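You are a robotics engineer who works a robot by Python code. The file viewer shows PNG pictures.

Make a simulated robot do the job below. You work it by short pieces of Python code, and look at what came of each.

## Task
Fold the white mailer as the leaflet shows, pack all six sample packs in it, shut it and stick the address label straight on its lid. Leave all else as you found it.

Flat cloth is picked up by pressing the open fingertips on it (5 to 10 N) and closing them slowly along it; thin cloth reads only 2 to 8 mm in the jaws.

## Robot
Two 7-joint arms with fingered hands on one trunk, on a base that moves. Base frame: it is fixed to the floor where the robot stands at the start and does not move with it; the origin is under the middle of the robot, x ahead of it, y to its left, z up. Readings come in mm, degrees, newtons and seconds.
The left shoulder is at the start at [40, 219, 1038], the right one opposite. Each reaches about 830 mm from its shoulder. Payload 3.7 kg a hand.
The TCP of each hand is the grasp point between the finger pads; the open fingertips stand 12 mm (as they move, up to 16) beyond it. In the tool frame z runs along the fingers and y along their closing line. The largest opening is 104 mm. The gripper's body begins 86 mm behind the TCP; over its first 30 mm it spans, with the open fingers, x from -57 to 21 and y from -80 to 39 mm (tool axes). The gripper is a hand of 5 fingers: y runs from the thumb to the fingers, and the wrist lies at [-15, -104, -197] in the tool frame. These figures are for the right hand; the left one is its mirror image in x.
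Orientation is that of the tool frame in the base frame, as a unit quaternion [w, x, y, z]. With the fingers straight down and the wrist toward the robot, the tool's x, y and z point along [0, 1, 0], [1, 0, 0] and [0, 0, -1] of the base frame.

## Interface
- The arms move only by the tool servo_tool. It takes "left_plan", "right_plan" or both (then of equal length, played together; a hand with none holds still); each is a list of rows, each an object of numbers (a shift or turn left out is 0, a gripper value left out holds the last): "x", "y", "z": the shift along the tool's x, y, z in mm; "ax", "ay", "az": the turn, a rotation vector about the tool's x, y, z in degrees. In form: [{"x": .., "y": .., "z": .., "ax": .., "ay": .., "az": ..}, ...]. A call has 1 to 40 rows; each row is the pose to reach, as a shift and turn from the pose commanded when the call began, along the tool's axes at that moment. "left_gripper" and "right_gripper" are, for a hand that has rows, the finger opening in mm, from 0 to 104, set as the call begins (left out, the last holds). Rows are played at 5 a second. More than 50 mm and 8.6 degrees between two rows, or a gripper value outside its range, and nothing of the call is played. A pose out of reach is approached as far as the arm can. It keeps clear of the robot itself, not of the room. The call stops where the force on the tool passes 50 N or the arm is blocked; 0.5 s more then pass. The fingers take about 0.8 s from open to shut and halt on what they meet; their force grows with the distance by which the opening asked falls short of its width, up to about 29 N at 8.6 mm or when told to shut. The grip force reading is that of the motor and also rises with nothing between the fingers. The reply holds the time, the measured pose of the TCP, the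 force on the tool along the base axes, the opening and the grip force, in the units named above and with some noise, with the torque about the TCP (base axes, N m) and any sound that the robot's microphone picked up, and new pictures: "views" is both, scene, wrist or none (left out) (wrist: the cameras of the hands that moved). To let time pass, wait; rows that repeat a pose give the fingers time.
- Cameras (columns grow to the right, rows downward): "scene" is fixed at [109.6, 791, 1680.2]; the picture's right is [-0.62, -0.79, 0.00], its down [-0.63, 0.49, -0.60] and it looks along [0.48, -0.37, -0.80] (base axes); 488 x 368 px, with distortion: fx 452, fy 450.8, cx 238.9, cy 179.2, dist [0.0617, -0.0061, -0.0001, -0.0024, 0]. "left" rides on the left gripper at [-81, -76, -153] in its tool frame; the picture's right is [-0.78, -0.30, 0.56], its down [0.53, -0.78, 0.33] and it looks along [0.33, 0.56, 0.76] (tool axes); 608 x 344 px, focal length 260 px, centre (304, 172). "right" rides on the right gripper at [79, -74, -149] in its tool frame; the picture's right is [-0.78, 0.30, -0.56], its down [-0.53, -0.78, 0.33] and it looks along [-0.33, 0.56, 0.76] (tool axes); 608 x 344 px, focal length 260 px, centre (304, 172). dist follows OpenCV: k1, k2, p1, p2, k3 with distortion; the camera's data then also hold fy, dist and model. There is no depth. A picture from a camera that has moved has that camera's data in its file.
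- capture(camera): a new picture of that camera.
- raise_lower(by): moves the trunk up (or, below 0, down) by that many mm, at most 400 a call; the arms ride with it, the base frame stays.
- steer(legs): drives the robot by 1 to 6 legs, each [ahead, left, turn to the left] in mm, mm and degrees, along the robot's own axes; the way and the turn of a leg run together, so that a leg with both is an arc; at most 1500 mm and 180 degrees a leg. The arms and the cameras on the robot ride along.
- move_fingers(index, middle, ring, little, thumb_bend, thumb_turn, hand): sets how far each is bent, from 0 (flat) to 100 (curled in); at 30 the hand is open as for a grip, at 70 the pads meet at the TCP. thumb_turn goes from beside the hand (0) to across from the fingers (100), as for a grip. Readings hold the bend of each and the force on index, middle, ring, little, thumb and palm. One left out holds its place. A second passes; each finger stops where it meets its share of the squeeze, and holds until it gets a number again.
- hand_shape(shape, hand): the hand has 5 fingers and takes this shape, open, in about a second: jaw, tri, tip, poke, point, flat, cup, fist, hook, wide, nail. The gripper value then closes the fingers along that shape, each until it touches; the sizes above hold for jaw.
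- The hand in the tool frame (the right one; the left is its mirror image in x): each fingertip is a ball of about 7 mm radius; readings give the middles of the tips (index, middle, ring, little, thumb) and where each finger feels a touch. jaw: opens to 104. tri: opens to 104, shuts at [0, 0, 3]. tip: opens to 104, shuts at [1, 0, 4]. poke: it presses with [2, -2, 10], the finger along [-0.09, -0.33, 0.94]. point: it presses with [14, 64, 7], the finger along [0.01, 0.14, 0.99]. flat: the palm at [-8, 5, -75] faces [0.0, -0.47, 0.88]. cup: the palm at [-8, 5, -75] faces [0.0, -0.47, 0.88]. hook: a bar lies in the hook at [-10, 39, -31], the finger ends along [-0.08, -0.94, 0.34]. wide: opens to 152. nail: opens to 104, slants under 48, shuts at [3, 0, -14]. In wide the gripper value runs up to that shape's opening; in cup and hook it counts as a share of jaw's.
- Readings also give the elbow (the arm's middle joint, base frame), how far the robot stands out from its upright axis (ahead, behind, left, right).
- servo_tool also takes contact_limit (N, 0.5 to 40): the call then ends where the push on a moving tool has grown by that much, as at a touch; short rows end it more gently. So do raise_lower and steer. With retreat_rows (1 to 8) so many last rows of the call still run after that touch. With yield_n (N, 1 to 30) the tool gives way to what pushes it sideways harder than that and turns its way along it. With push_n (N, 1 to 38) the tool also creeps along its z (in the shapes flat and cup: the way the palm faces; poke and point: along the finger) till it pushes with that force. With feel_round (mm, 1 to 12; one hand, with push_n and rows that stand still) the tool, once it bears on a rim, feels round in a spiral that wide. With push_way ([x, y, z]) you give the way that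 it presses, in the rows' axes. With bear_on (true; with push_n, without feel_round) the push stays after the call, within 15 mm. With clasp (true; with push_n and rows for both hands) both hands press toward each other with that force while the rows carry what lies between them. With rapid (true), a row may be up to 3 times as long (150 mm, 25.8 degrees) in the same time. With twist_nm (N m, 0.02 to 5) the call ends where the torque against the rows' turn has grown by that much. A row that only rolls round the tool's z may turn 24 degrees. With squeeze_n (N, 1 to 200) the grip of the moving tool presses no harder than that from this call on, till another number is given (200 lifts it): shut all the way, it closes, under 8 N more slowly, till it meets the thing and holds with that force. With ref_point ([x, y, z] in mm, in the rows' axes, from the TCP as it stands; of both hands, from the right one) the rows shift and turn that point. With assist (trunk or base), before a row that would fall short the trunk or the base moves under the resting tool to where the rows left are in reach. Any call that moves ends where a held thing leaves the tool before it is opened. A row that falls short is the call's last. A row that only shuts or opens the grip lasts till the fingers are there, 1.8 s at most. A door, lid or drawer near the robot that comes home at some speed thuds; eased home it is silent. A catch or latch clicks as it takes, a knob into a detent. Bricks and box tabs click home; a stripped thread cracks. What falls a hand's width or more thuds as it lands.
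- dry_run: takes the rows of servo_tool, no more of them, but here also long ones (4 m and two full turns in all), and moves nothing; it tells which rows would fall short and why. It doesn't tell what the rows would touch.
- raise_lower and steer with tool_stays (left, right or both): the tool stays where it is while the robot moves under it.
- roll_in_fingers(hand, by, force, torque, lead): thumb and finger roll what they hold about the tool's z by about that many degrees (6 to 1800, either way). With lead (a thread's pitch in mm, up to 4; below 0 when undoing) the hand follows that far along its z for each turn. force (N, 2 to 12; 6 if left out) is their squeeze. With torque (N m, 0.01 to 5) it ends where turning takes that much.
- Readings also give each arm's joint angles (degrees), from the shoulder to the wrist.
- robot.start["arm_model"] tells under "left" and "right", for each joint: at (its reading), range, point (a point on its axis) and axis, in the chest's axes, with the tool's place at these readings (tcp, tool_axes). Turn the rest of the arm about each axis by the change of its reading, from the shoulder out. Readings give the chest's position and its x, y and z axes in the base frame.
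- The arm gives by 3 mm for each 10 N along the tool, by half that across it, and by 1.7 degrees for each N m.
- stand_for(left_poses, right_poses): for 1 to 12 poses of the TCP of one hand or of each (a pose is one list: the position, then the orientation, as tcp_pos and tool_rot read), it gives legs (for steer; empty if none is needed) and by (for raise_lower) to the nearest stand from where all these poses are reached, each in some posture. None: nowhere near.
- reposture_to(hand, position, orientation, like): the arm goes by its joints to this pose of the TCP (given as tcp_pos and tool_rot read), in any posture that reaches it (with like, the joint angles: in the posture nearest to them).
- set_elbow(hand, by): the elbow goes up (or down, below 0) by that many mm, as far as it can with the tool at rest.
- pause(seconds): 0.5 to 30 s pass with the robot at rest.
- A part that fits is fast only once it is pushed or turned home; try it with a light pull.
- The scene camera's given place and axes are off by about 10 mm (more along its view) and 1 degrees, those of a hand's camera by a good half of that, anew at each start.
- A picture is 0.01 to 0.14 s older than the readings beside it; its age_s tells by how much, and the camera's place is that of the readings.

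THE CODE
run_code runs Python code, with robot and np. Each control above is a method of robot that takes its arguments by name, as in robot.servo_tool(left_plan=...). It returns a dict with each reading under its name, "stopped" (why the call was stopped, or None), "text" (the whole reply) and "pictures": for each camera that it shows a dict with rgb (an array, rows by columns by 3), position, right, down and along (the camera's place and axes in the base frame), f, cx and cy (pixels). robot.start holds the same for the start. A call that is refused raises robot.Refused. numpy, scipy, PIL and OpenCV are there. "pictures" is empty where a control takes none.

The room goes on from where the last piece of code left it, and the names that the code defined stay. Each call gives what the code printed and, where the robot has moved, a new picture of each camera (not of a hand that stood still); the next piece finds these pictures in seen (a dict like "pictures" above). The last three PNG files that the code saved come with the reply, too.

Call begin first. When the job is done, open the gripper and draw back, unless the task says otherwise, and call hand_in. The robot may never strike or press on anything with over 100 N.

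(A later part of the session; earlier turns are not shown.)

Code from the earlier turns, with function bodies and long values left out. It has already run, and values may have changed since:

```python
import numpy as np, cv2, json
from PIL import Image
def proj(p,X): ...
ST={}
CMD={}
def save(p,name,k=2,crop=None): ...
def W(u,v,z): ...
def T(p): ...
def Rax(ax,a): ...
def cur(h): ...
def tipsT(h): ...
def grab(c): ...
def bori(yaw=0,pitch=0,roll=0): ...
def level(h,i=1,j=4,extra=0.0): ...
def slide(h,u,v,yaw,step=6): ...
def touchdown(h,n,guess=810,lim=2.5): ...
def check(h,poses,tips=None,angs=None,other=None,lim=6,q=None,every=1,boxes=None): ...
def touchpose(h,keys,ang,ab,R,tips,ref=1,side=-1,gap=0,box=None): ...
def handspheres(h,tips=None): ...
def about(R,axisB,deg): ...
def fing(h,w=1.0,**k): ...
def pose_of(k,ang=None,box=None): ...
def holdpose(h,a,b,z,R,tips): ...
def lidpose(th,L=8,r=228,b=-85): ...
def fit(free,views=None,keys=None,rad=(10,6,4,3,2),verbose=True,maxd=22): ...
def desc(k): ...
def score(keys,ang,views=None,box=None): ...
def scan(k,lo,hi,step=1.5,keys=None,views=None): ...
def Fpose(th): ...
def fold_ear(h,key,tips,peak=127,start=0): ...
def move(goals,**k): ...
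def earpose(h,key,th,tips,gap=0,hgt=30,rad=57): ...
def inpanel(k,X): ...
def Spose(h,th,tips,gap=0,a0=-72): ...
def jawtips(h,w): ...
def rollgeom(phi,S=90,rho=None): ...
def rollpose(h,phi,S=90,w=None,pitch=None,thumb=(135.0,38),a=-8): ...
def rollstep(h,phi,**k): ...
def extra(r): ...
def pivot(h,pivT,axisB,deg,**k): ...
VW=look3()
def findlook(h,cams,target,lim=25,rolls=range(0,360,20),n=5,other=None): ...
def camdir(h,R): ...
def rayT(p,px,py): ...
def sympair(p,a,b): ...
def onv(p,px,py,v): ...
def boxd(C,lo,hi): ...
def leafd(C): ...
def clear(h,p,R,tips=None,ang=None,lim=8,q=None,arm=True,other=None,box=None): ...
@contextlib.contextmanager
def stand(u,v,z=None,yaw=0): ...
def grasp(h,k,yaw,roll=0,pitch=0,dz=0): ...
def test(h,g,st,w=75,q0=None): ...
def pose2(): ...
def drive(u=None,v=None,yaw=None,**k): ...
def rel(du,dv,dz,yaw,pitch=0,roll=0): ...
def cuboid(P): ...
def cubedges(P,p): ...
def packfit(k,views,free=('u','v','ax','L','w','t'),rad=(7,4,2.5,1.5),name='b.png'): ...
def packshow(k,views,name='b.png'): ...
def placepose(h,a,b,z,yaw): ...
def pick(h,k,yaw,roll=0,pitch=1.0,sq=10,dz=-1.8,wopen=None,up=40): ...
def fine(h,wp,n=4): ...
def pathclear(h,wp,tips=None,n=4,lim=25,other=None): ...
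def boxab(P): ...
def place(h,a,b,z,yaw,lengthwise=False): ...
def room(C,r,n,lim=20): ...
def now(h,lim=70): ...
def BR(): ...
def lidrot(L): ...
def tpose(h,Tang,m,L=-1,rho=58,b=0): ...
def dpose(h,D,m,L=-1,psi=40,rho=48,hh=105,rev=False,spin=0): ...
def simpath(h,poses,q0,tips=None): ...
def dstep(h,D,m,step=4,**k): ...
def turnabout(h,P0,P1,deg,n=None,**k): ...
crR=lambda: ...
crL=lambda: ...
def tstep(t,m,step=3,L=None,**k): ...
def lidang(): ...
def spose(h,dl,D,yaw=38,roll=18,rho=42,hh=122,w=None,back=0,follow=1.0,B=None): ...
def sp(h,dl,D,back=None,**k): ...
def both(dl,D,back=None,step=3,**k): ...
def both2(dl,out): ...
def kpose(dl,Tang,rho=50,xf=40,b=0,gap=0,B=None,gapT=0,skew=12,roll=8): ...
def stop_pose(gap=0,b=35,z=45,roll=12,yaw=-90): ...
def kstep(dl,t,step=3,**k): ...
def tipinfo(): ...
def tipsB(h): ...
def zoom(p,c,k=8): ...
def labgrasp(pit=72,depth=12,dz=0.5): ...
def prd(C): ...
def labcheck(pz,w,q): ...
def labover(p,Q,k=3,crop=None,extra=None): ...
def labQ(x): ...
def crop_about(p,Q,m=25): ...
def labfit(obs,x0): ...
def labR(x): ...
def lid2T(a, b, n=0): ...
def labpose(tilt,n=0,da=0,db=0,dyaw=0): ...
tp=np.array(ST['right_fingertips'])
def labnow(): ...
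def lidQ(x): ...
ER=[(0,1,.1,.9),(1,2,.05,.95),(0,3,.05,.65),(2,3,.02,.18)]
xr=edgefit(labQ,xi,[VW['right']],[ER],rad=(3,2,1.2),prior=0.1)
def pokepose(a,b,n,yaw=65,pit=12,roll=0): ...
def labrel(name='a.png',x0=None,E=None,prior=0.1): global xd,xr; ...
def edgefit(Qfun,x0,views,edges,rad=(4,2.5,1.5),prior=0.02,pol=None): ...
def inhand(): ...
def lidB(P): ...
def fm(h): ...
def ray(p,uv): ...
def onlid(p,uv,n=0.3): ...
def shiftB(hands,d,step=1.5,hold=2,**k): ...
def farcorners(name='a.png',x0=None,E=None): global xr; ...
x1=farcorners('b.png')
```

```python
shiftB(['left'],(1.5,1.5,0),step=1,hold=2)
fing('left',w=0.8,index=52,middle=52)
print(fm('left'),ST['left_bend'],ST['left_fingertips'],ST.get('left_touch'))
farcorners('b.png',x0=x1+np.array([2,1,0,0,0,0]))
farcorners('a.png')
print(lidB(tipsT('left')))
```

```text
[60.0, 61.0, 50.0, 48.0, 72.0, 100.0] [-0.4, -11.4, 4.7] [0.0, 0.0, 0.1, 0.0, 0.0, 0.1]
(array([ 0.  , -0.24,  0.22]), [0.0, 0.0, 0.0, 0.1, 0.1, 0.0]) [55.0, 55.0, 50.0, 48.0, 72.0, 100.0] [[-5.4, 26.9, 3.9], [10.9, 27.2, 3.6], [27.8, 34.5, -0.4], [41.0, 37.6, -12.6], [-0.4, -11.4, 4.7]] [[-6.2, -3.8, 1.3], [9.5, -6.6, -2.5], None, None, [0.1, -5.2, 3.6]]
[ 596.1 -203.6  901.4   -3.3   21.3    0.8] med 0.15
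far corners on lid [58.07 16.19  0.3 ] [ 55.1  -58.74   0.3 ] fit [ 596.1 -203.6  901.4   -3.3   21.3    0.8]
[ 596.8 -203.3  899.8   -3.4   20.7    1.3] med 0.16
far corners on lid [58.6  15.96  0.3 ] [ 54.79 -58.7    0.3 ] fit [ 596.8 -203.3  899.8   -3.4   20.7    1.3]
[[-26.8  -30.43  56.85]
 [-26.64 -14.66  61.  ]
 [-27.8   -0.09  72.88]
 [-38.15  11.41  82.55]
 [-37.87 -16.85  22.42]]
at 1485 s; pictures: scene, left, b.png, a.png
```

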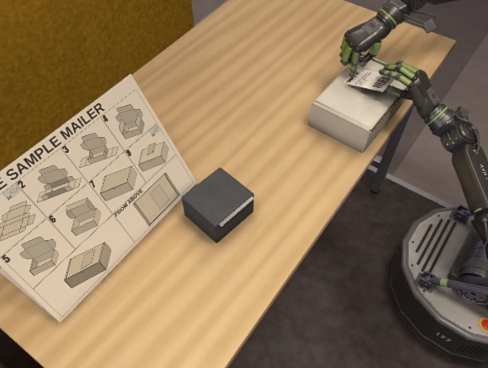

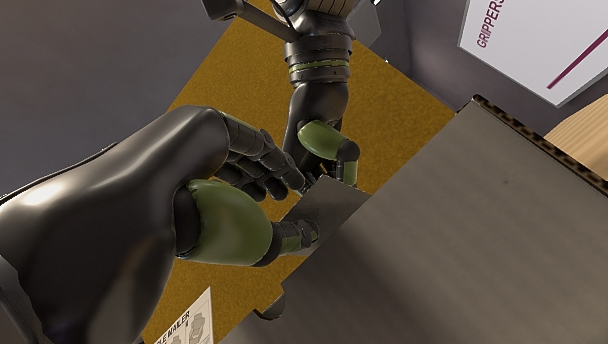

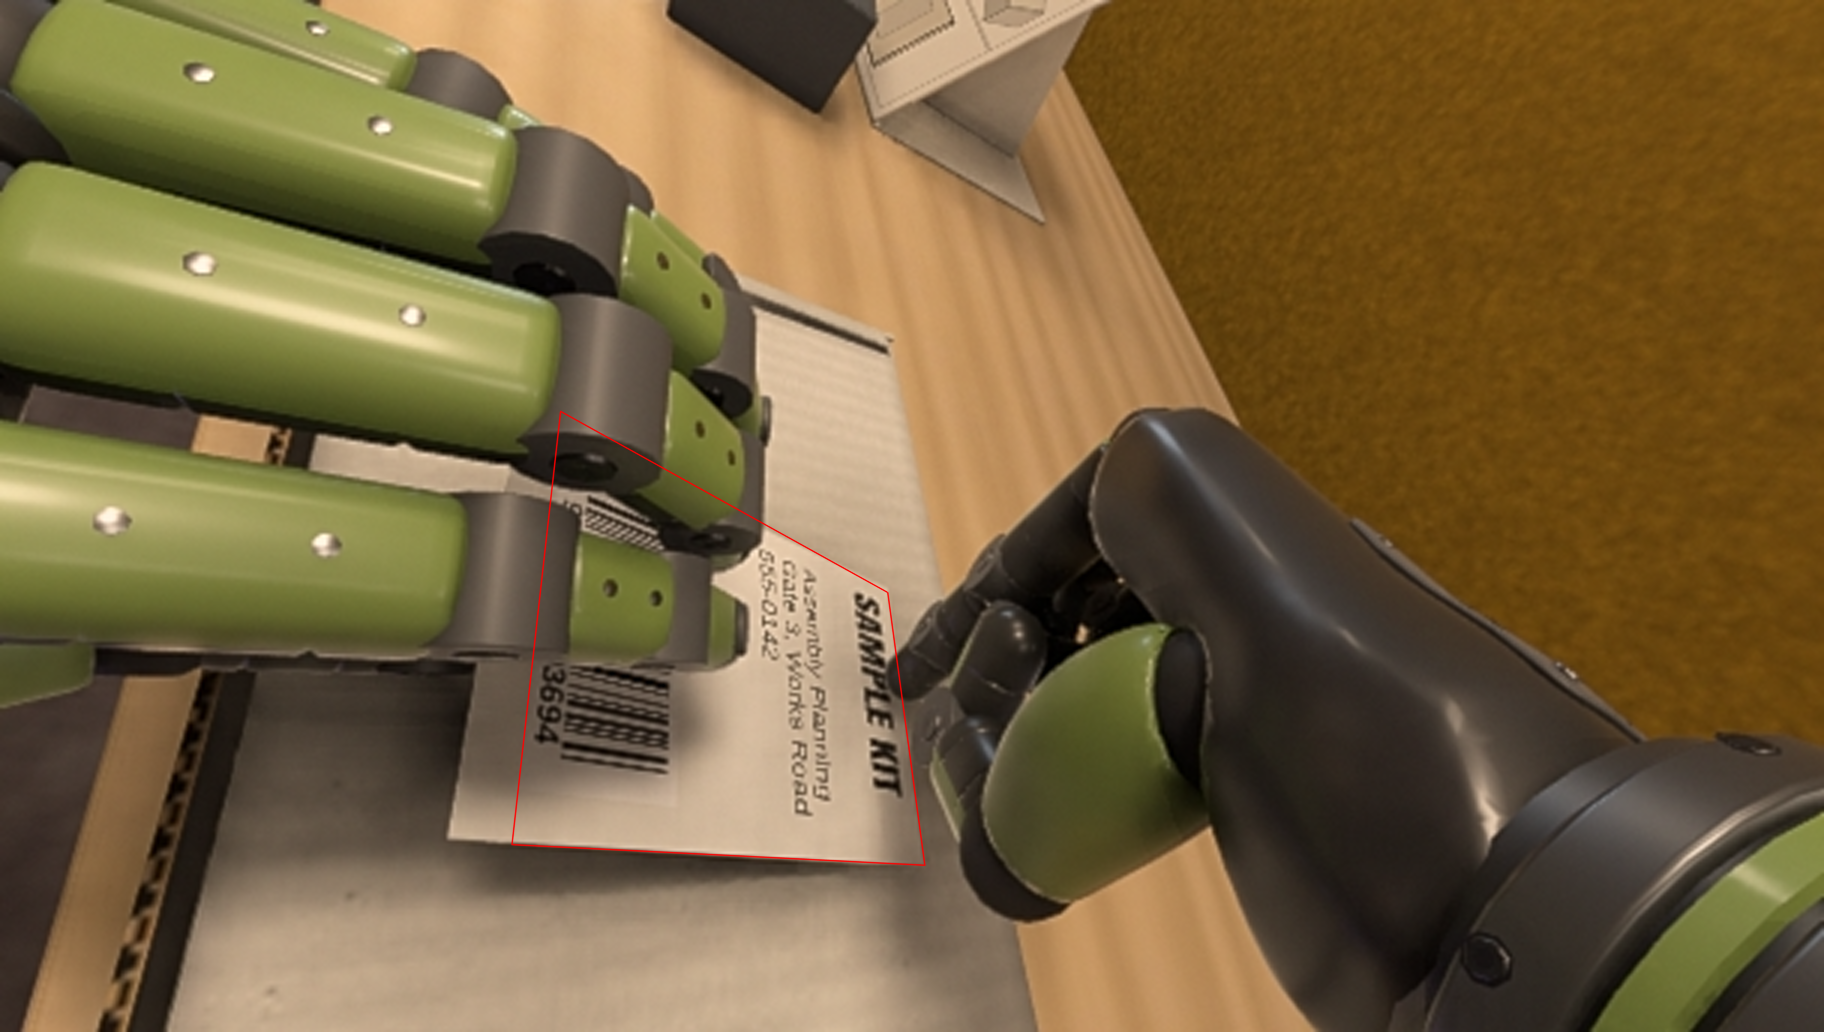

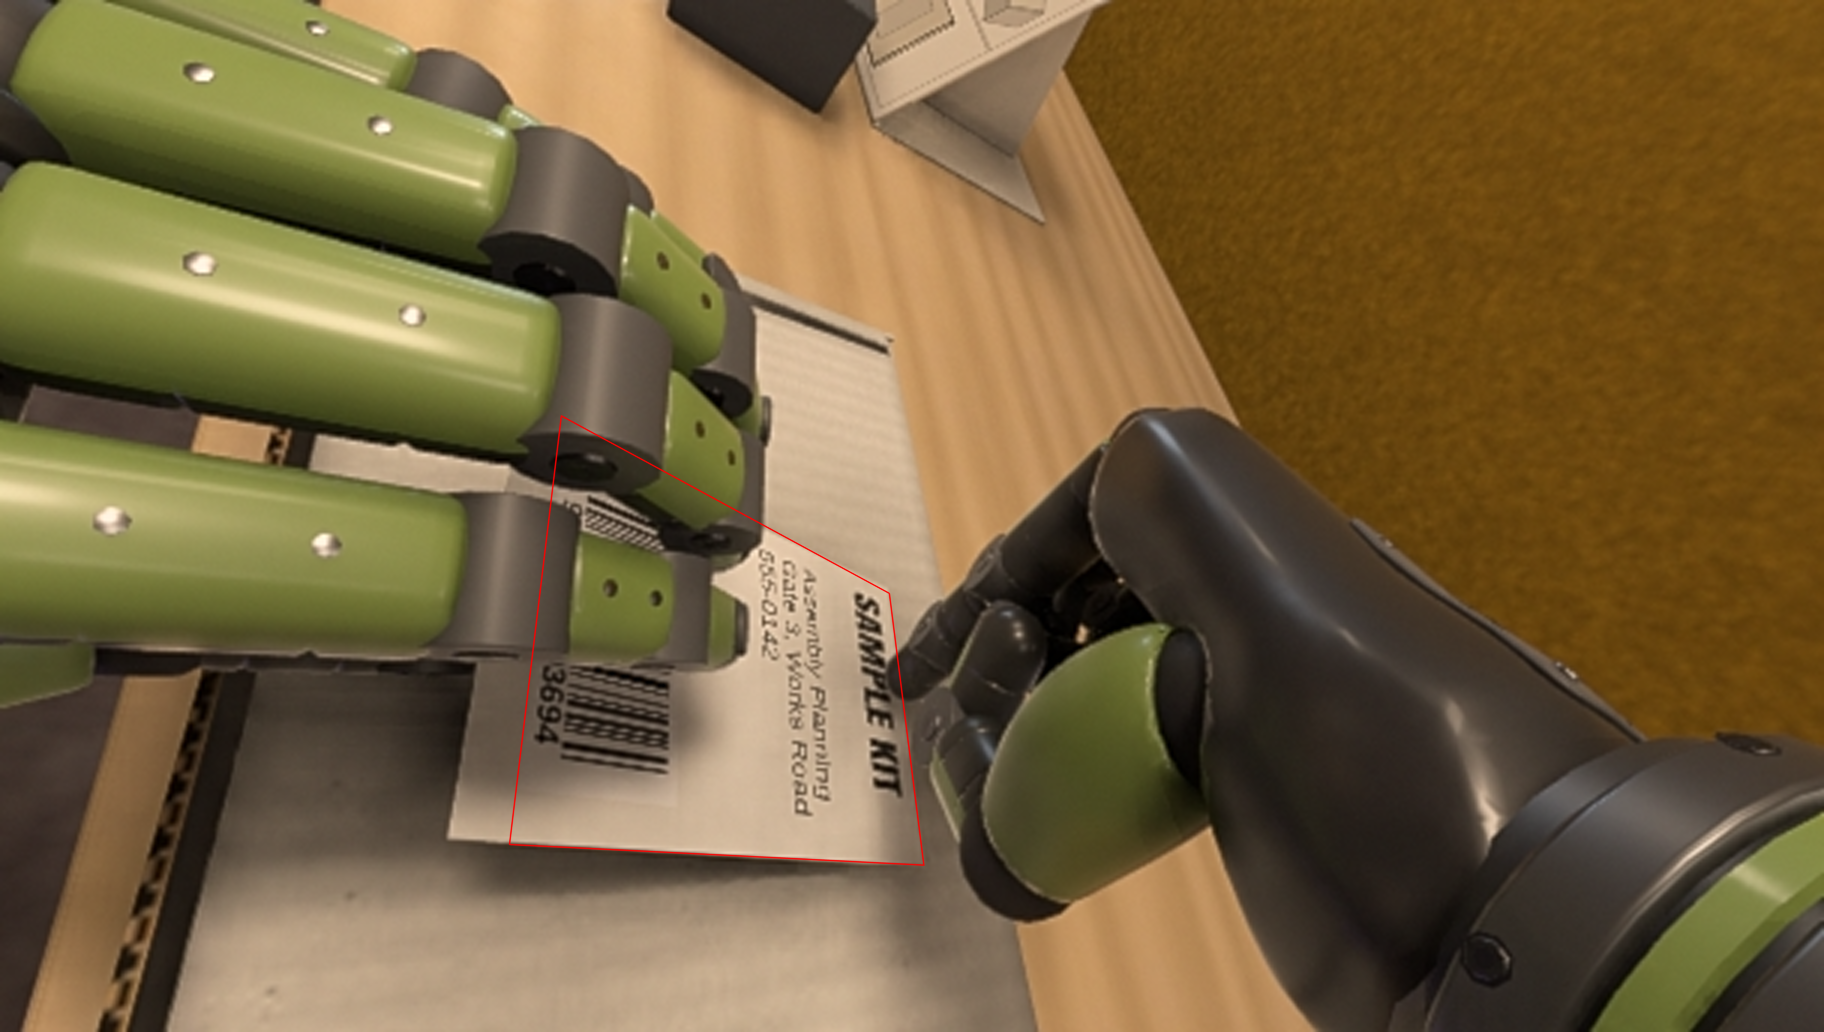

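```python
from scipy.optimize import least_squares
def labfromedge(y):
    # y = far edge middle a,b ; yaw rel. lid ; tilt  -> corners in lid frame FL FR NR NL
    a,b,ps,tl=y; c,s=np.cos(np.radians(ps)),np.sin(np.radians(ps))
    e1=np.array([c,s,0]);e2=np.array([-s,c,0]); bk=-e1*np.cos(np.radians(tl))+np.array([0,0,1])*np.sin(np.radians(tl))
    m=np.array([a,b,0.3]); FL=m+e2*38.1; FR=m-e2*38.1
    return np.array([FL,FR,FR+bk*114.3,FL+bk*114.3])
def labQ2(y): return np.array([lid2T(*q) for q in labfromedge(y)])
def projT(p,Q): return proj(p,np.array([W(*q) for q in Q]))
def seedfit(pts,k=3):
    p=VW['right']
    def f(y):
        uv=projT(p,labQ2(y)); return np.concatenate([uv[i]-(np.array(q)/k-0.5+0.5/k) for i,q in pts.items()])
    r=least_squares(f,[56,-20,0,17]); print('seed',r.x,np.abs(r.fun).max()); return r.x
def lab2(name='a.png',y0=None,E=None,new=True,rad=(5,3,1.5,1.2)):
    global yl
    if new: VW['right']=grab('right')
    p=VW['right']
    yl=edgefit(labQ2,yl if y0 is None else y0,[p],[E or ER],rad=rad,prior=0.02)
    im=labover(p,labQ2(yl),3)
    (im if isinstance(im,Image.Image) else Image.fromarray(im)).save(name)
    return yl
yl=seedfit({0:(888,592),1:(923,864),2:(447,838)})
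print(lab2(new=False))
```

```text
seed [ 56.69 -20.9   -3.05  17.79] 0.8713344157358449
[ 56.5 -20.6  -2.8  17.9] med 0.07
[ 56.46 -20.63  -2.82  17.9 ]
at 1485 s; pictures: a.png
```

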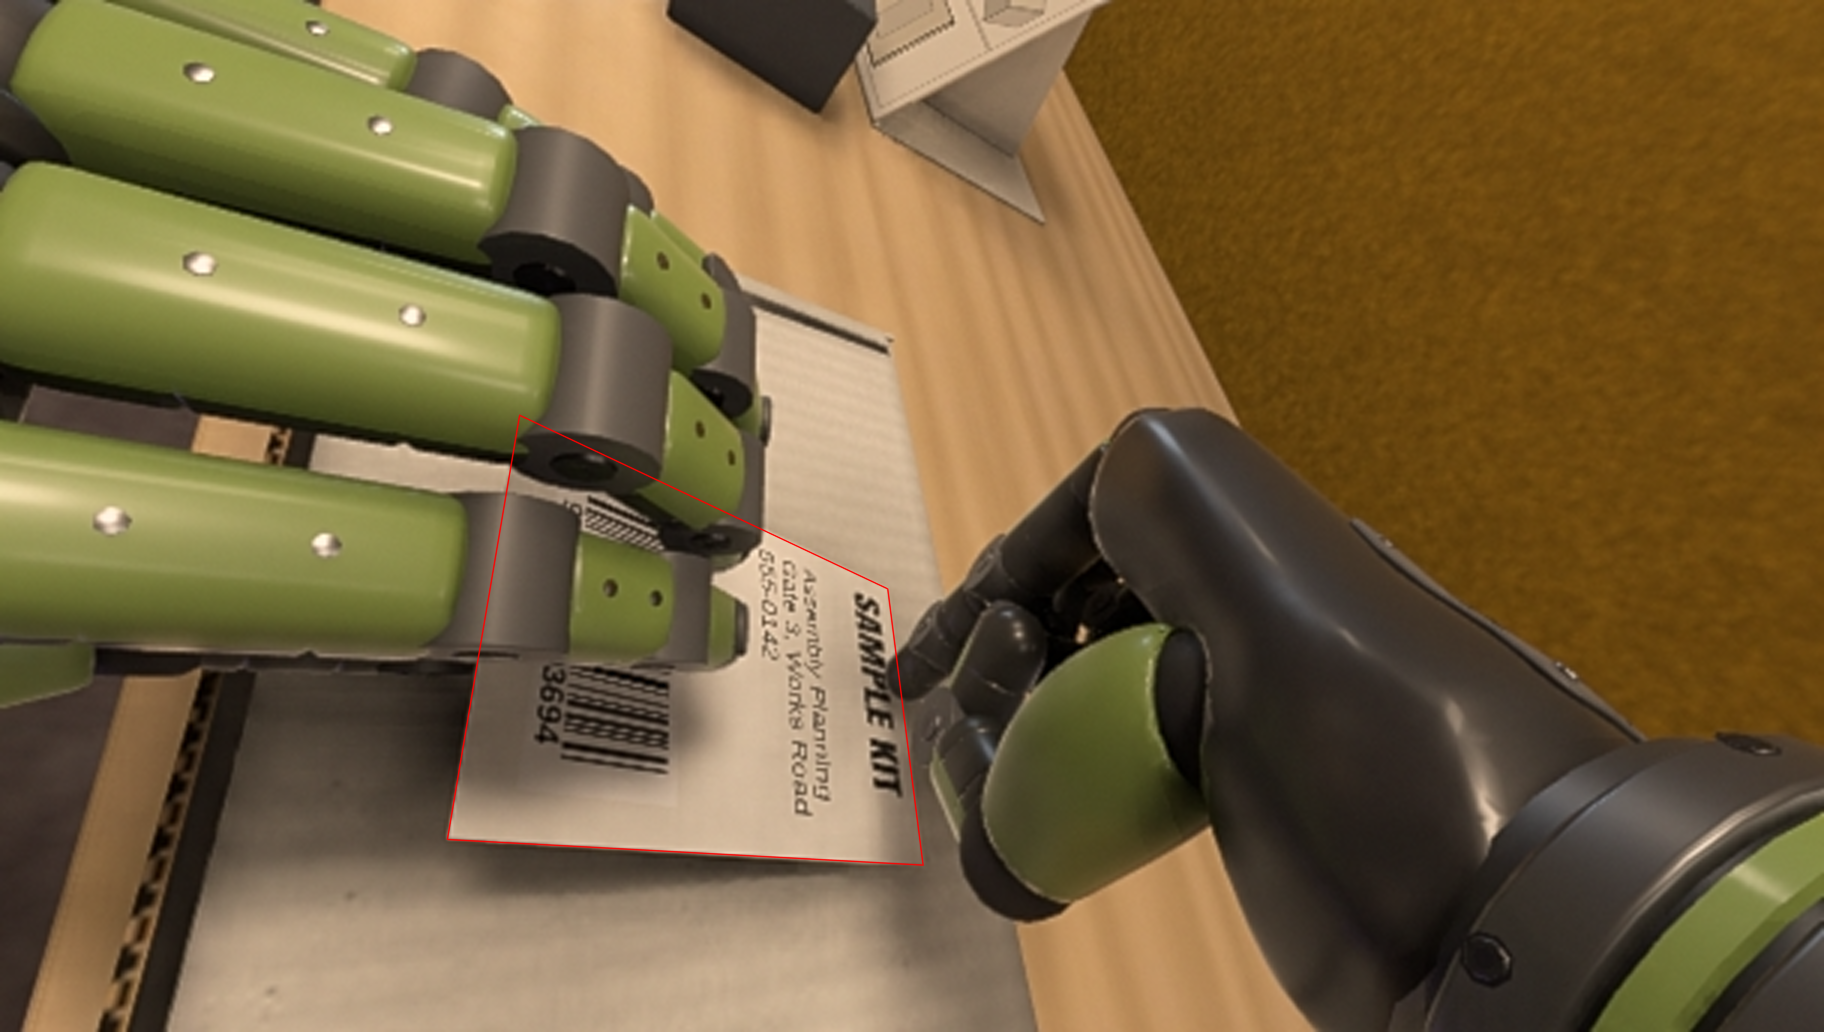

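```python
shiftB(['left'],(0,-4.5,0),step=0.8,hold=2)
print(fm('left'))
print(lab2(y0=yl+np.array([0,0,1.5,0]),rad=(8,5,3,1.5,1.2)))
print(lidB(tipsT('left'))[4])
```

```text
(array([ 0.2 , -0.12,  0.09]), [0.0, 0.0, 0.0, 0.1, 0.0, 0.1])
[ 56.5 -21.1  -0.3  17.8] med 0.07
[ 56.45 -21.14  -0.35  17.77]
[-37.21 -19.4   21.4 ]
at 1487 s; pictures: scene, left, a.png
```

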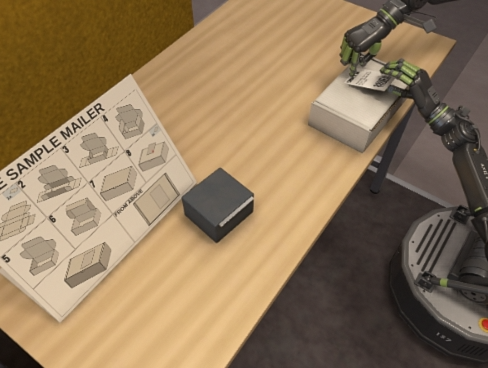

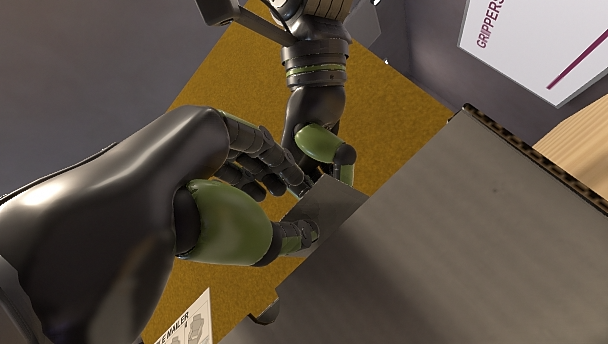

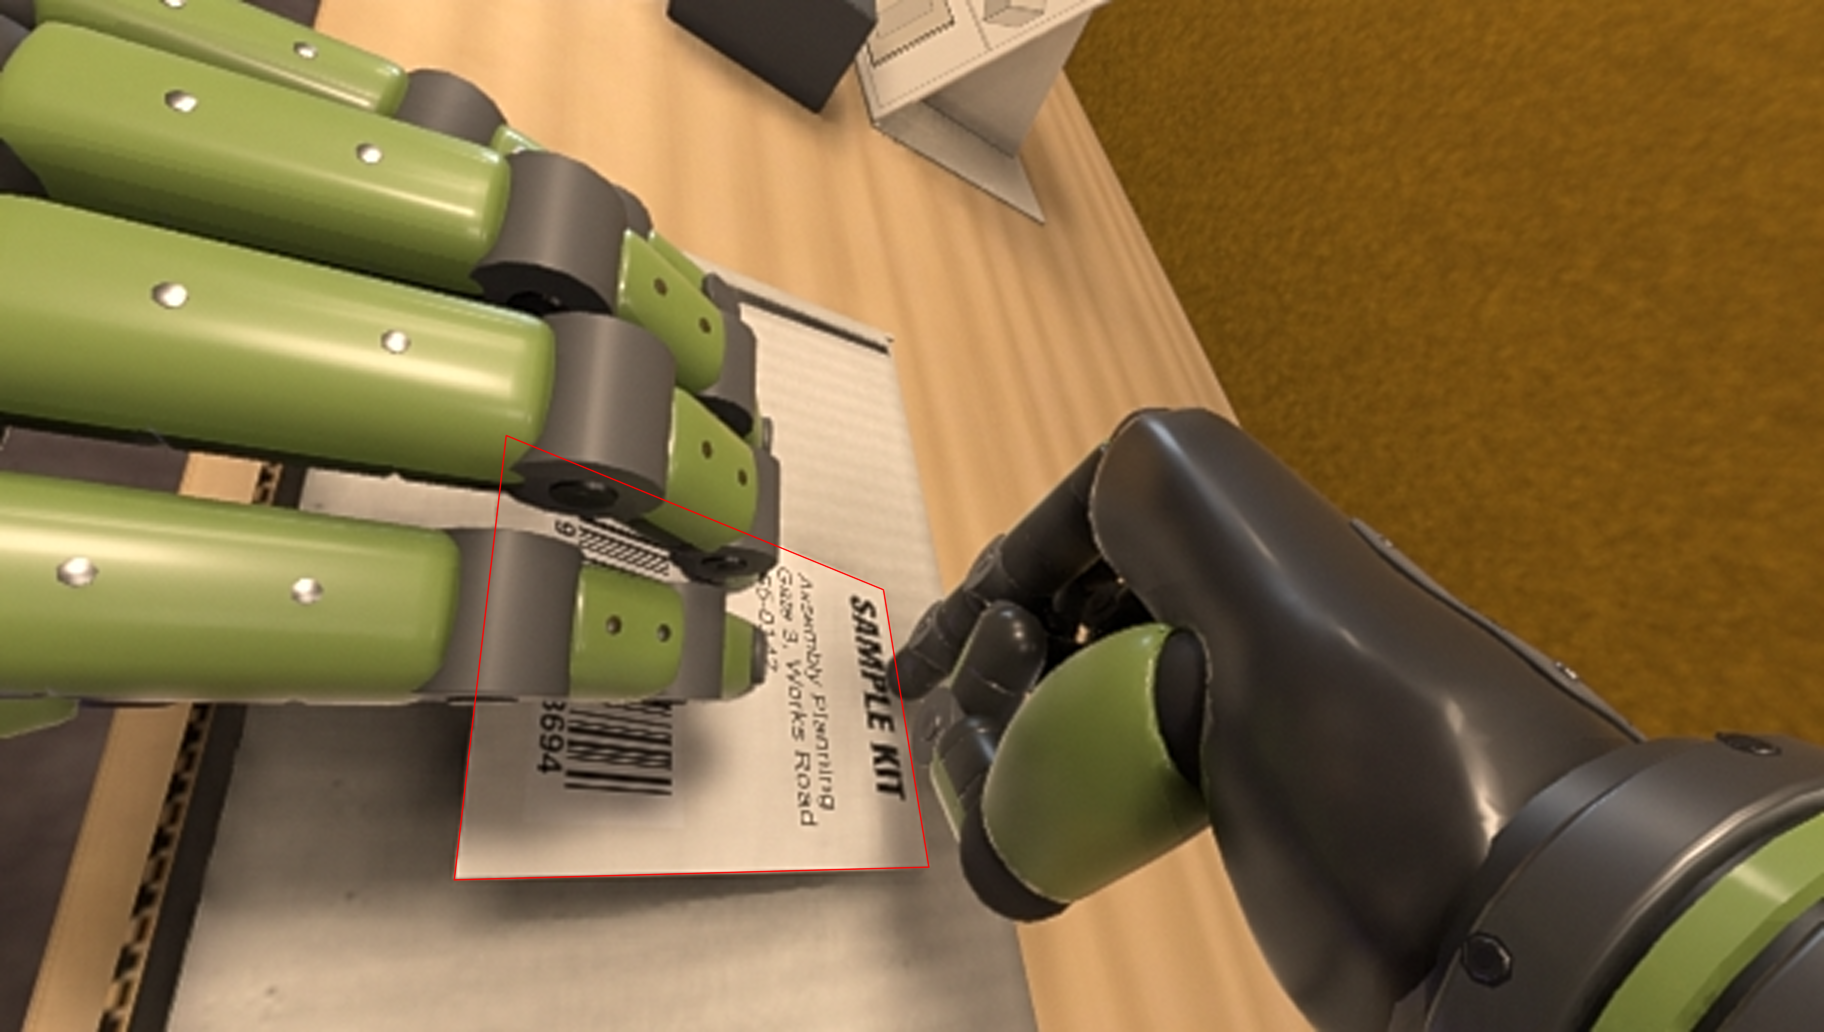

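```python
tl=np.array(ST['left_fingertips']); th=tl[4]
p0,R0=CMD['left']
tip0=lidB(T(p0+R0@th)); print('cmd tip',tip0)
Bm=np.array(BR())
def lpose(a,b,n,dp):
    R=Bm@Rax([0,1,0],dp)@Bm.T@R0
    return (np.array(W(*lid2T(a,b,n)))-R@th,R)
print(Bm.T@R0[:,2], Bm.T@lpose(0,0,0,20)[1][:,2])
print('now',clear('left',p0,R0,tips=tl,lim=15))
for dp in (12,18,24,30):
    for n in (14,10,8):
        g=lpose(tip0[0]-3,tip0[1],n,dp)
        print(dp,n,clear('left',*g,tips=tl,lim=12,other=cur('right')))
print([ (j['range']) for j in robot.start['arm_model']['left']['joints']] if 'joints' in robot.start['arm_model']['left'] else robot.start['arm_model']['left'])
```

```text
cmd tip [-37.21 -19.4   21.4 ]
[ 0.96  0.05 -0.28] [ 0.81  0.05 -0.59]
now {'F': (3.5, 'thumb1'), 'L': (8.3, 'thumb2'), 'T': (9.8, 'thumb2')}
12 14 {'F': (7.5, 'thumb2'), 'L': (5.4, 'thumb2'), 'T': (10.0, 'thumb2')}
12 10 {'F': (3.5, 'thumb2'), 'L': (1.4, 'thumb2'), 'T': (6.2, 'thumb2')}
12 8 {'F': (1.5, 'thumb2'), 'L': (-0.6, 'thumb2'), 'T': (4.2, 'thumb2')}
18 14 {'F': (11.4, 'thumb2'), 'L': (7.6, 'thumb3'), 'other': (22.2, 'index2', 'thumb1')}
18 10 {'F': (7.9, 'thumb2'), 'L': (3.5, 'thumb3'), 'T': (9.4, 'thumb2'), 'other': (22.5, 'index2', 'thumb1')}
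18 8 {'F': (6.3, 'thumb2'), 'L': (1.6, 'thumb3'), 'T': (7.7, 'thumb2'), 'other': (22.8, 'index2', 'thumb1')}
24 14 {'L': (7.6, 'thumb3'), 'other': (18.8, 'index2', 'thumb1')}
24 10 {'F': (11.8, 'thumb2'), 'L': (3.5, 'thumb3'), 'other': (19.4, 'index2', 'thumb1')}
24 8 {'F': (10.1, 'thumb2'), 'L': (1.6, 'thumb3'), 'T': (10.7, 'thumb2'), 'other': (19.9, 'index2', 'thumb1')}
30 14 {'L': (7.6, 'thumb3'), 'other': (16.2, 'index2', 'thumb1')}
30 10 {'L': (3.5, 'thumb3'), 'other': (17.1, 'index2', 'thumb1')}
30 8 {'L': (1.6, 'thumb3'), 'other': (17.8, 'index2', 'thumb1')}
{'at': [37.34, 109.72, 3.49, 123.99, 108.5, -82.19, 33.24], 'range': [[-66.0, 170.0], [-23.0, 147.0], [-147.0, 147.0], [2.0, 144.0], [-164.0, 164.0], [-115.0, 115.0], [-172.0, 172.0]], 'point': [[39.6, 148.6, 0.9], [39.6, 217.2, 1.0], [20.1, 306.7, 26.7], [-10.1, 515.2, 99.7], [64.6, 479.6, 147.9], [212.6, 371.3, 225.4], [245.7, 371.4, 181.5]], 'axis': [[0.0, -1.0, -0.0019], [0.7948, -0.0012, 0.6069], [0.2048, -0.9409, -0.2699], [0.6187, 0.3381, -0.7092], [-0.7434, 0.544, -0.3891], [-0.4374, -0.8356, -0.3325], [-0.6023, -0.0024, 0.7982]], 'slides': [False, False, False, False, False, False, False], 'tcp': [317.2, 356.8, 28.2], 'tool_axes': [[-0.0003, 1.0, 0.0028], [1.0, 0.0003, 0.0007], [0.0007, 0.0028, -1.0]]}
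at 1487 s; pictures: none, as the robot has not moved
```

```python
stages=[(-1.8,19,8),(-3.6,15,15),(-5.2,10.5,20)]
prev=(0,tip0[2],0)
for i,(da,n,dp) in enumerate(stages):
    wp=[lpose(tip0[0]+prev[0]+(da-prev[0])*t,tip0[1],prev[1]+(n-prev[1])*t,prev[2]+(dp-prev[2])*t) for t in np.linspace(0,1,9)[1:]]
    r=move({'left':wp},step=3,astep=2,hold=2,quiet=True)
    f=fm('left')
    print(i,r['stopped'],f,lidB(tipsT('left'))[4],ST['left_joint angles'])
    y=lab2('a%d.png'%i,y0=np.r_[yl[:3],yl[3]-(prev[1]-n)*0.62],rad=(8,5,3,1.5,1.2))
    prev=(da,n,dp)
    if r['stopped'] or abs(f[0][2])>2 or abs(y[2])>2.5: break
```

```text
0 None (array([ 0.33, -0.12, -0.08]), [0.1, 0.1, 0.1, 0.0, 0.1, 0.1]) [-38.86 -20.66  19.19] [1.9, 27.2, -39.3, 123.8, -66.8, -40.1, 65.8]
[ 57.6 -21.3  -0.2  16.1] med 0.06
1 None (array([-0.02, -0.21, -0.26]), [0.0, 0.1, 0.1, 0.1, 0.0, 0.0]) [-41.41 -19.33  14.41] [4.8, 28.8, -40.5, 127.4, -51.1, -45.9, 54.9]
[ 57.7 -21.2  -1.   12.8] med 0.07
2 None (array([ 0.07,  0.06, -0.1 ]), [0.0, 0.0, 0.0, 0.1, 0.0, 0.0]) [-42.08 -19.27  13.22] [7.3, 29.1, -41.3, 128.7, -43.0, -50.7, 49.3]
[ 58.2 -21.1  -0.9  11.4] med 0.11
at 1495 s; pictures: scene, left, a0.png, a1.png, a2.png
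```

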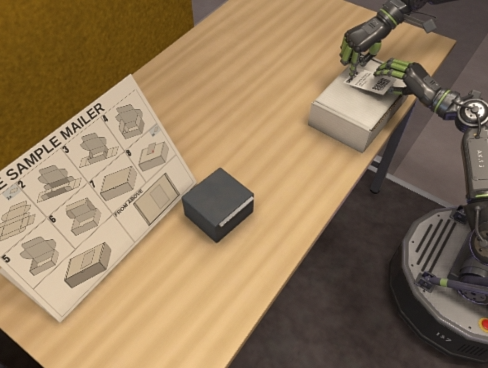

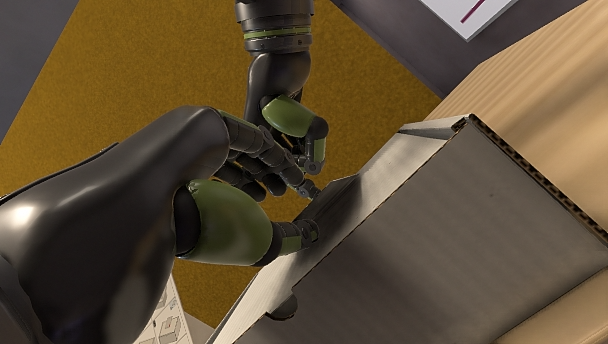

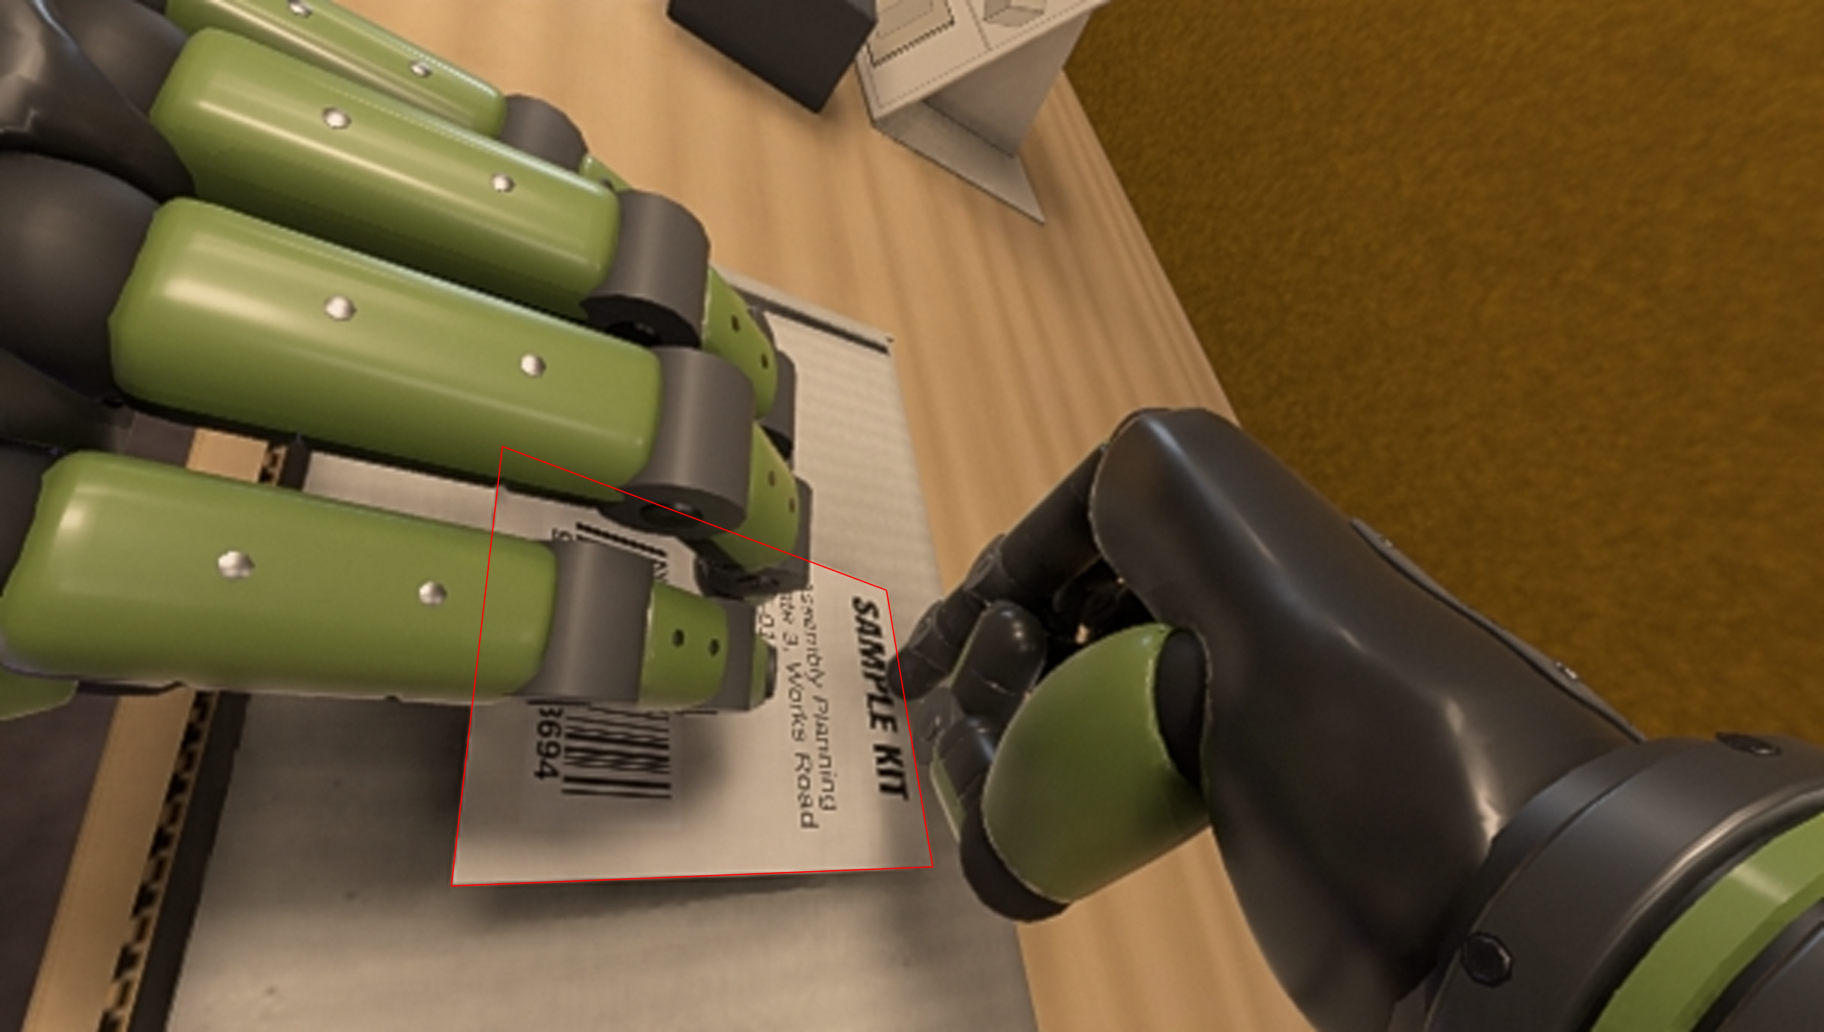

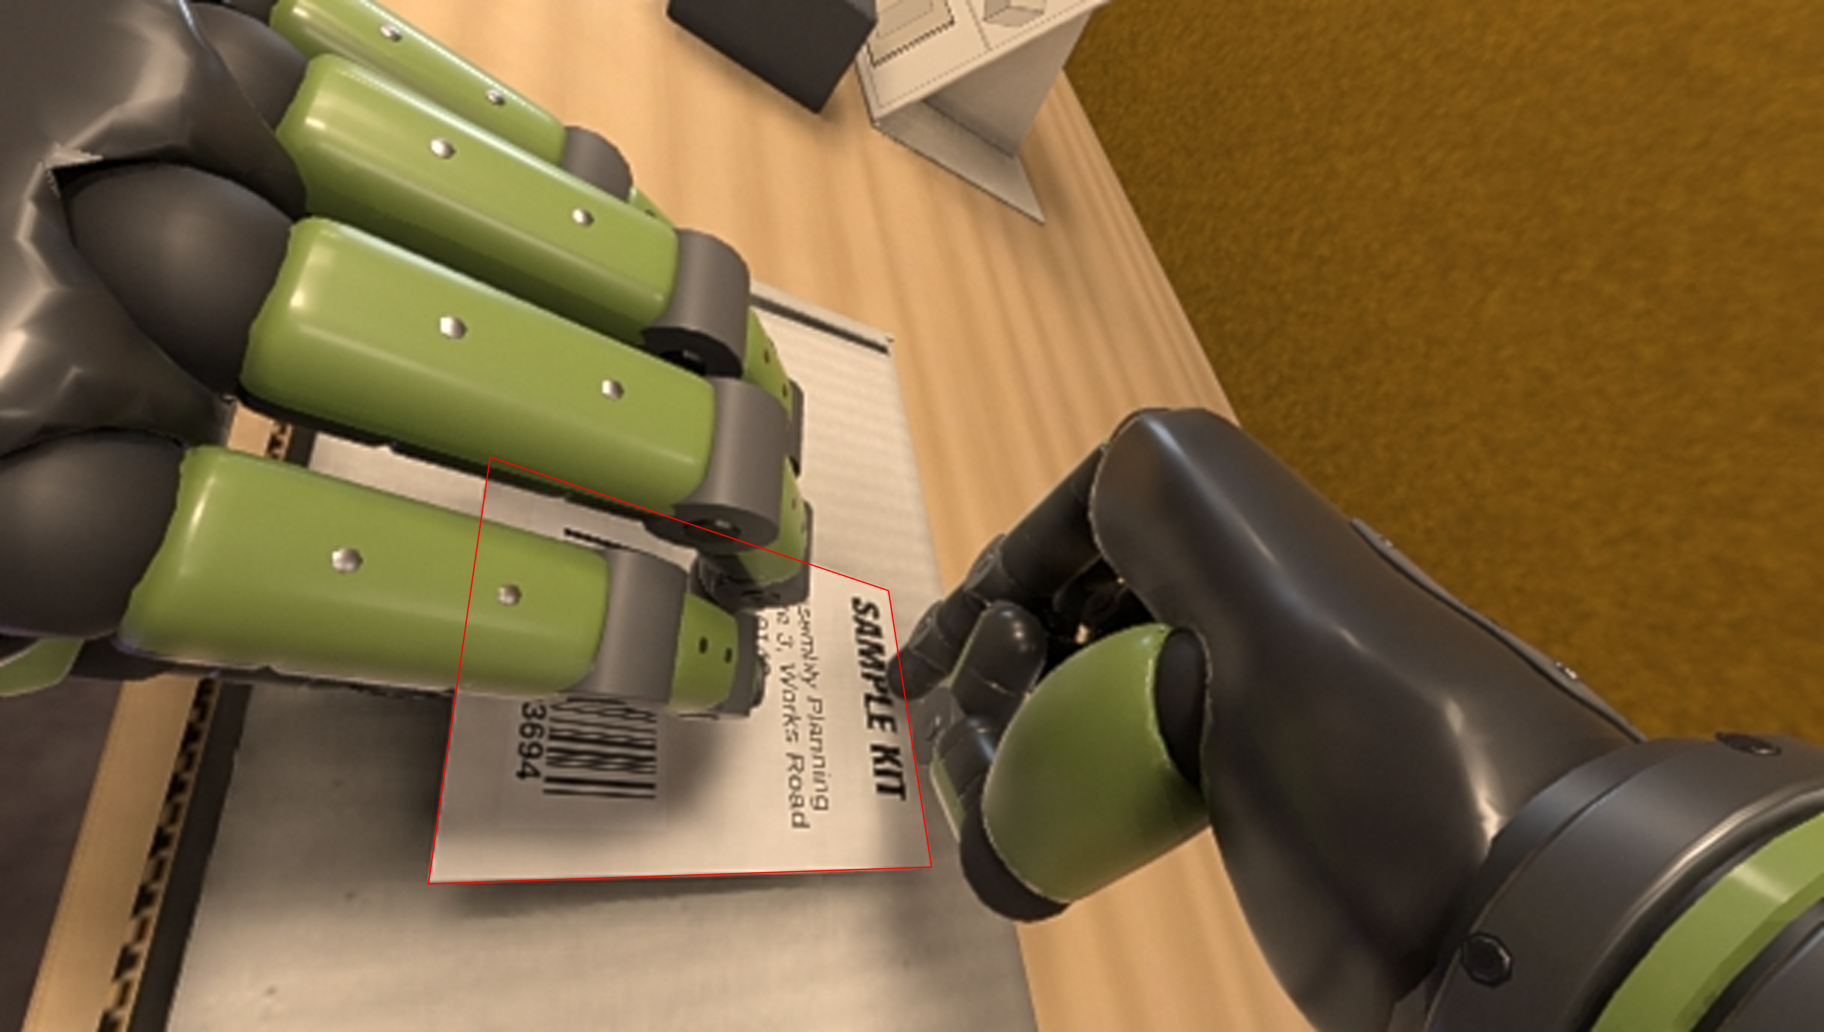

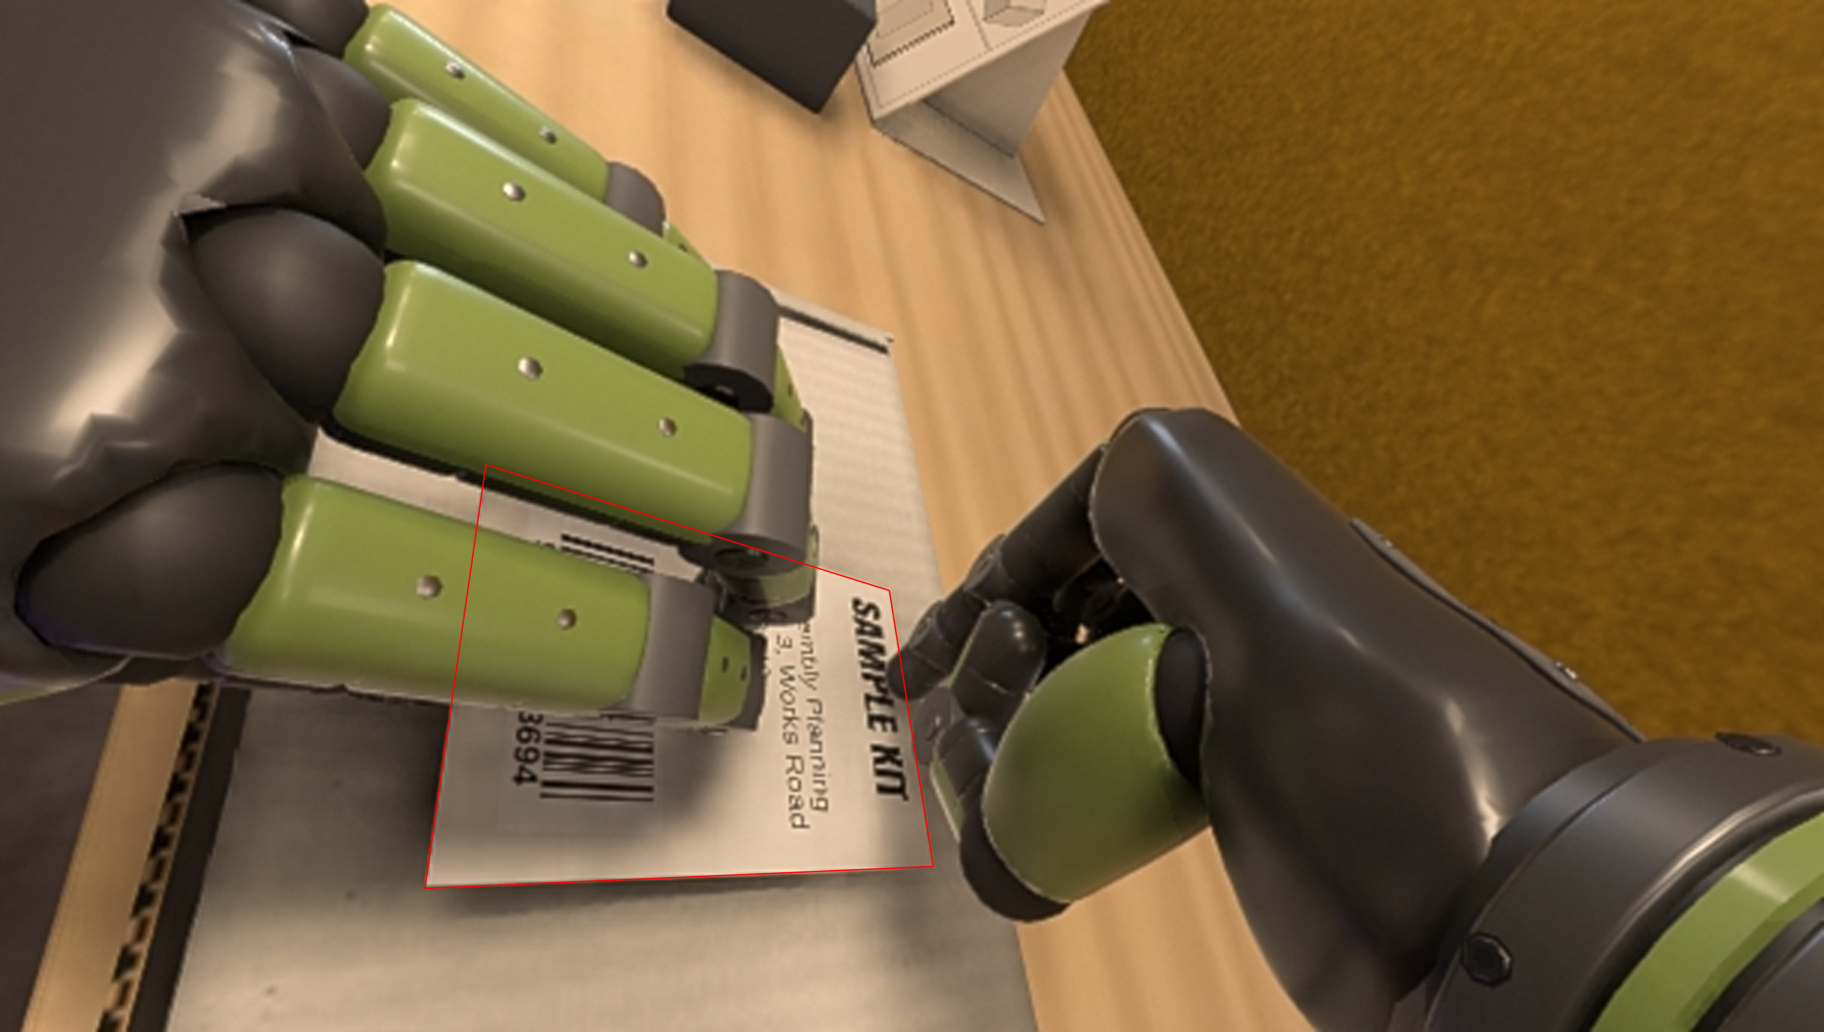

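```python
shiftB(['left'],(-1.0,-1.3,-3.5),step=1,hold=2)
print(fm('left'),lidB(tipsT('left'))[4])
y=lab2('a0.png',y0=np.r_[yl[:2],0,yl[3]-2],rad=(8,5,3,1.5,1.2))
print(lidB(tipsT('right'))[0], tp[0], ST['right_fingertips'][0])
g=pokepose(44,-19,6); print(clear('right',*g,tips=tp,lim=12,other=cur('left')))
move({'right':g},step=3,hold=2,quiet=True)
print(fm('right'),lidB(tipsT('right'))[0])
y=lab2('a1.png')
save(grab('left'),'left.png',k=2)
```

```text
(array([-0.1 ,  0.  ,  0.49]), [0.0, 0.0, 0.0, 0.0, 0.6, 0.0]) [-43.77 -20.23   9.95]
[ 57.7 -21.2  -0.6  10.2] med 0.07
[ 49.11 -17.54  12.89] [ 2.  -0.9  3.3] [1.3, 0.0, 3.5]
{'L': (6.6, 'index3'), 'other': (21.1, 'thumb1', 'index2')}
(array([ 0.05, -0.26, -0.08]), [0.0, 0.0, 0.0, 0.0, 0.0, 0.0]) [ 45.68 -17.7   12.29]
[ 56.6 -22.9  -0.6  12.2] med 0.13
at 1499 s; pictures: scene, right, left, a0.png, a1.png, left.png
```

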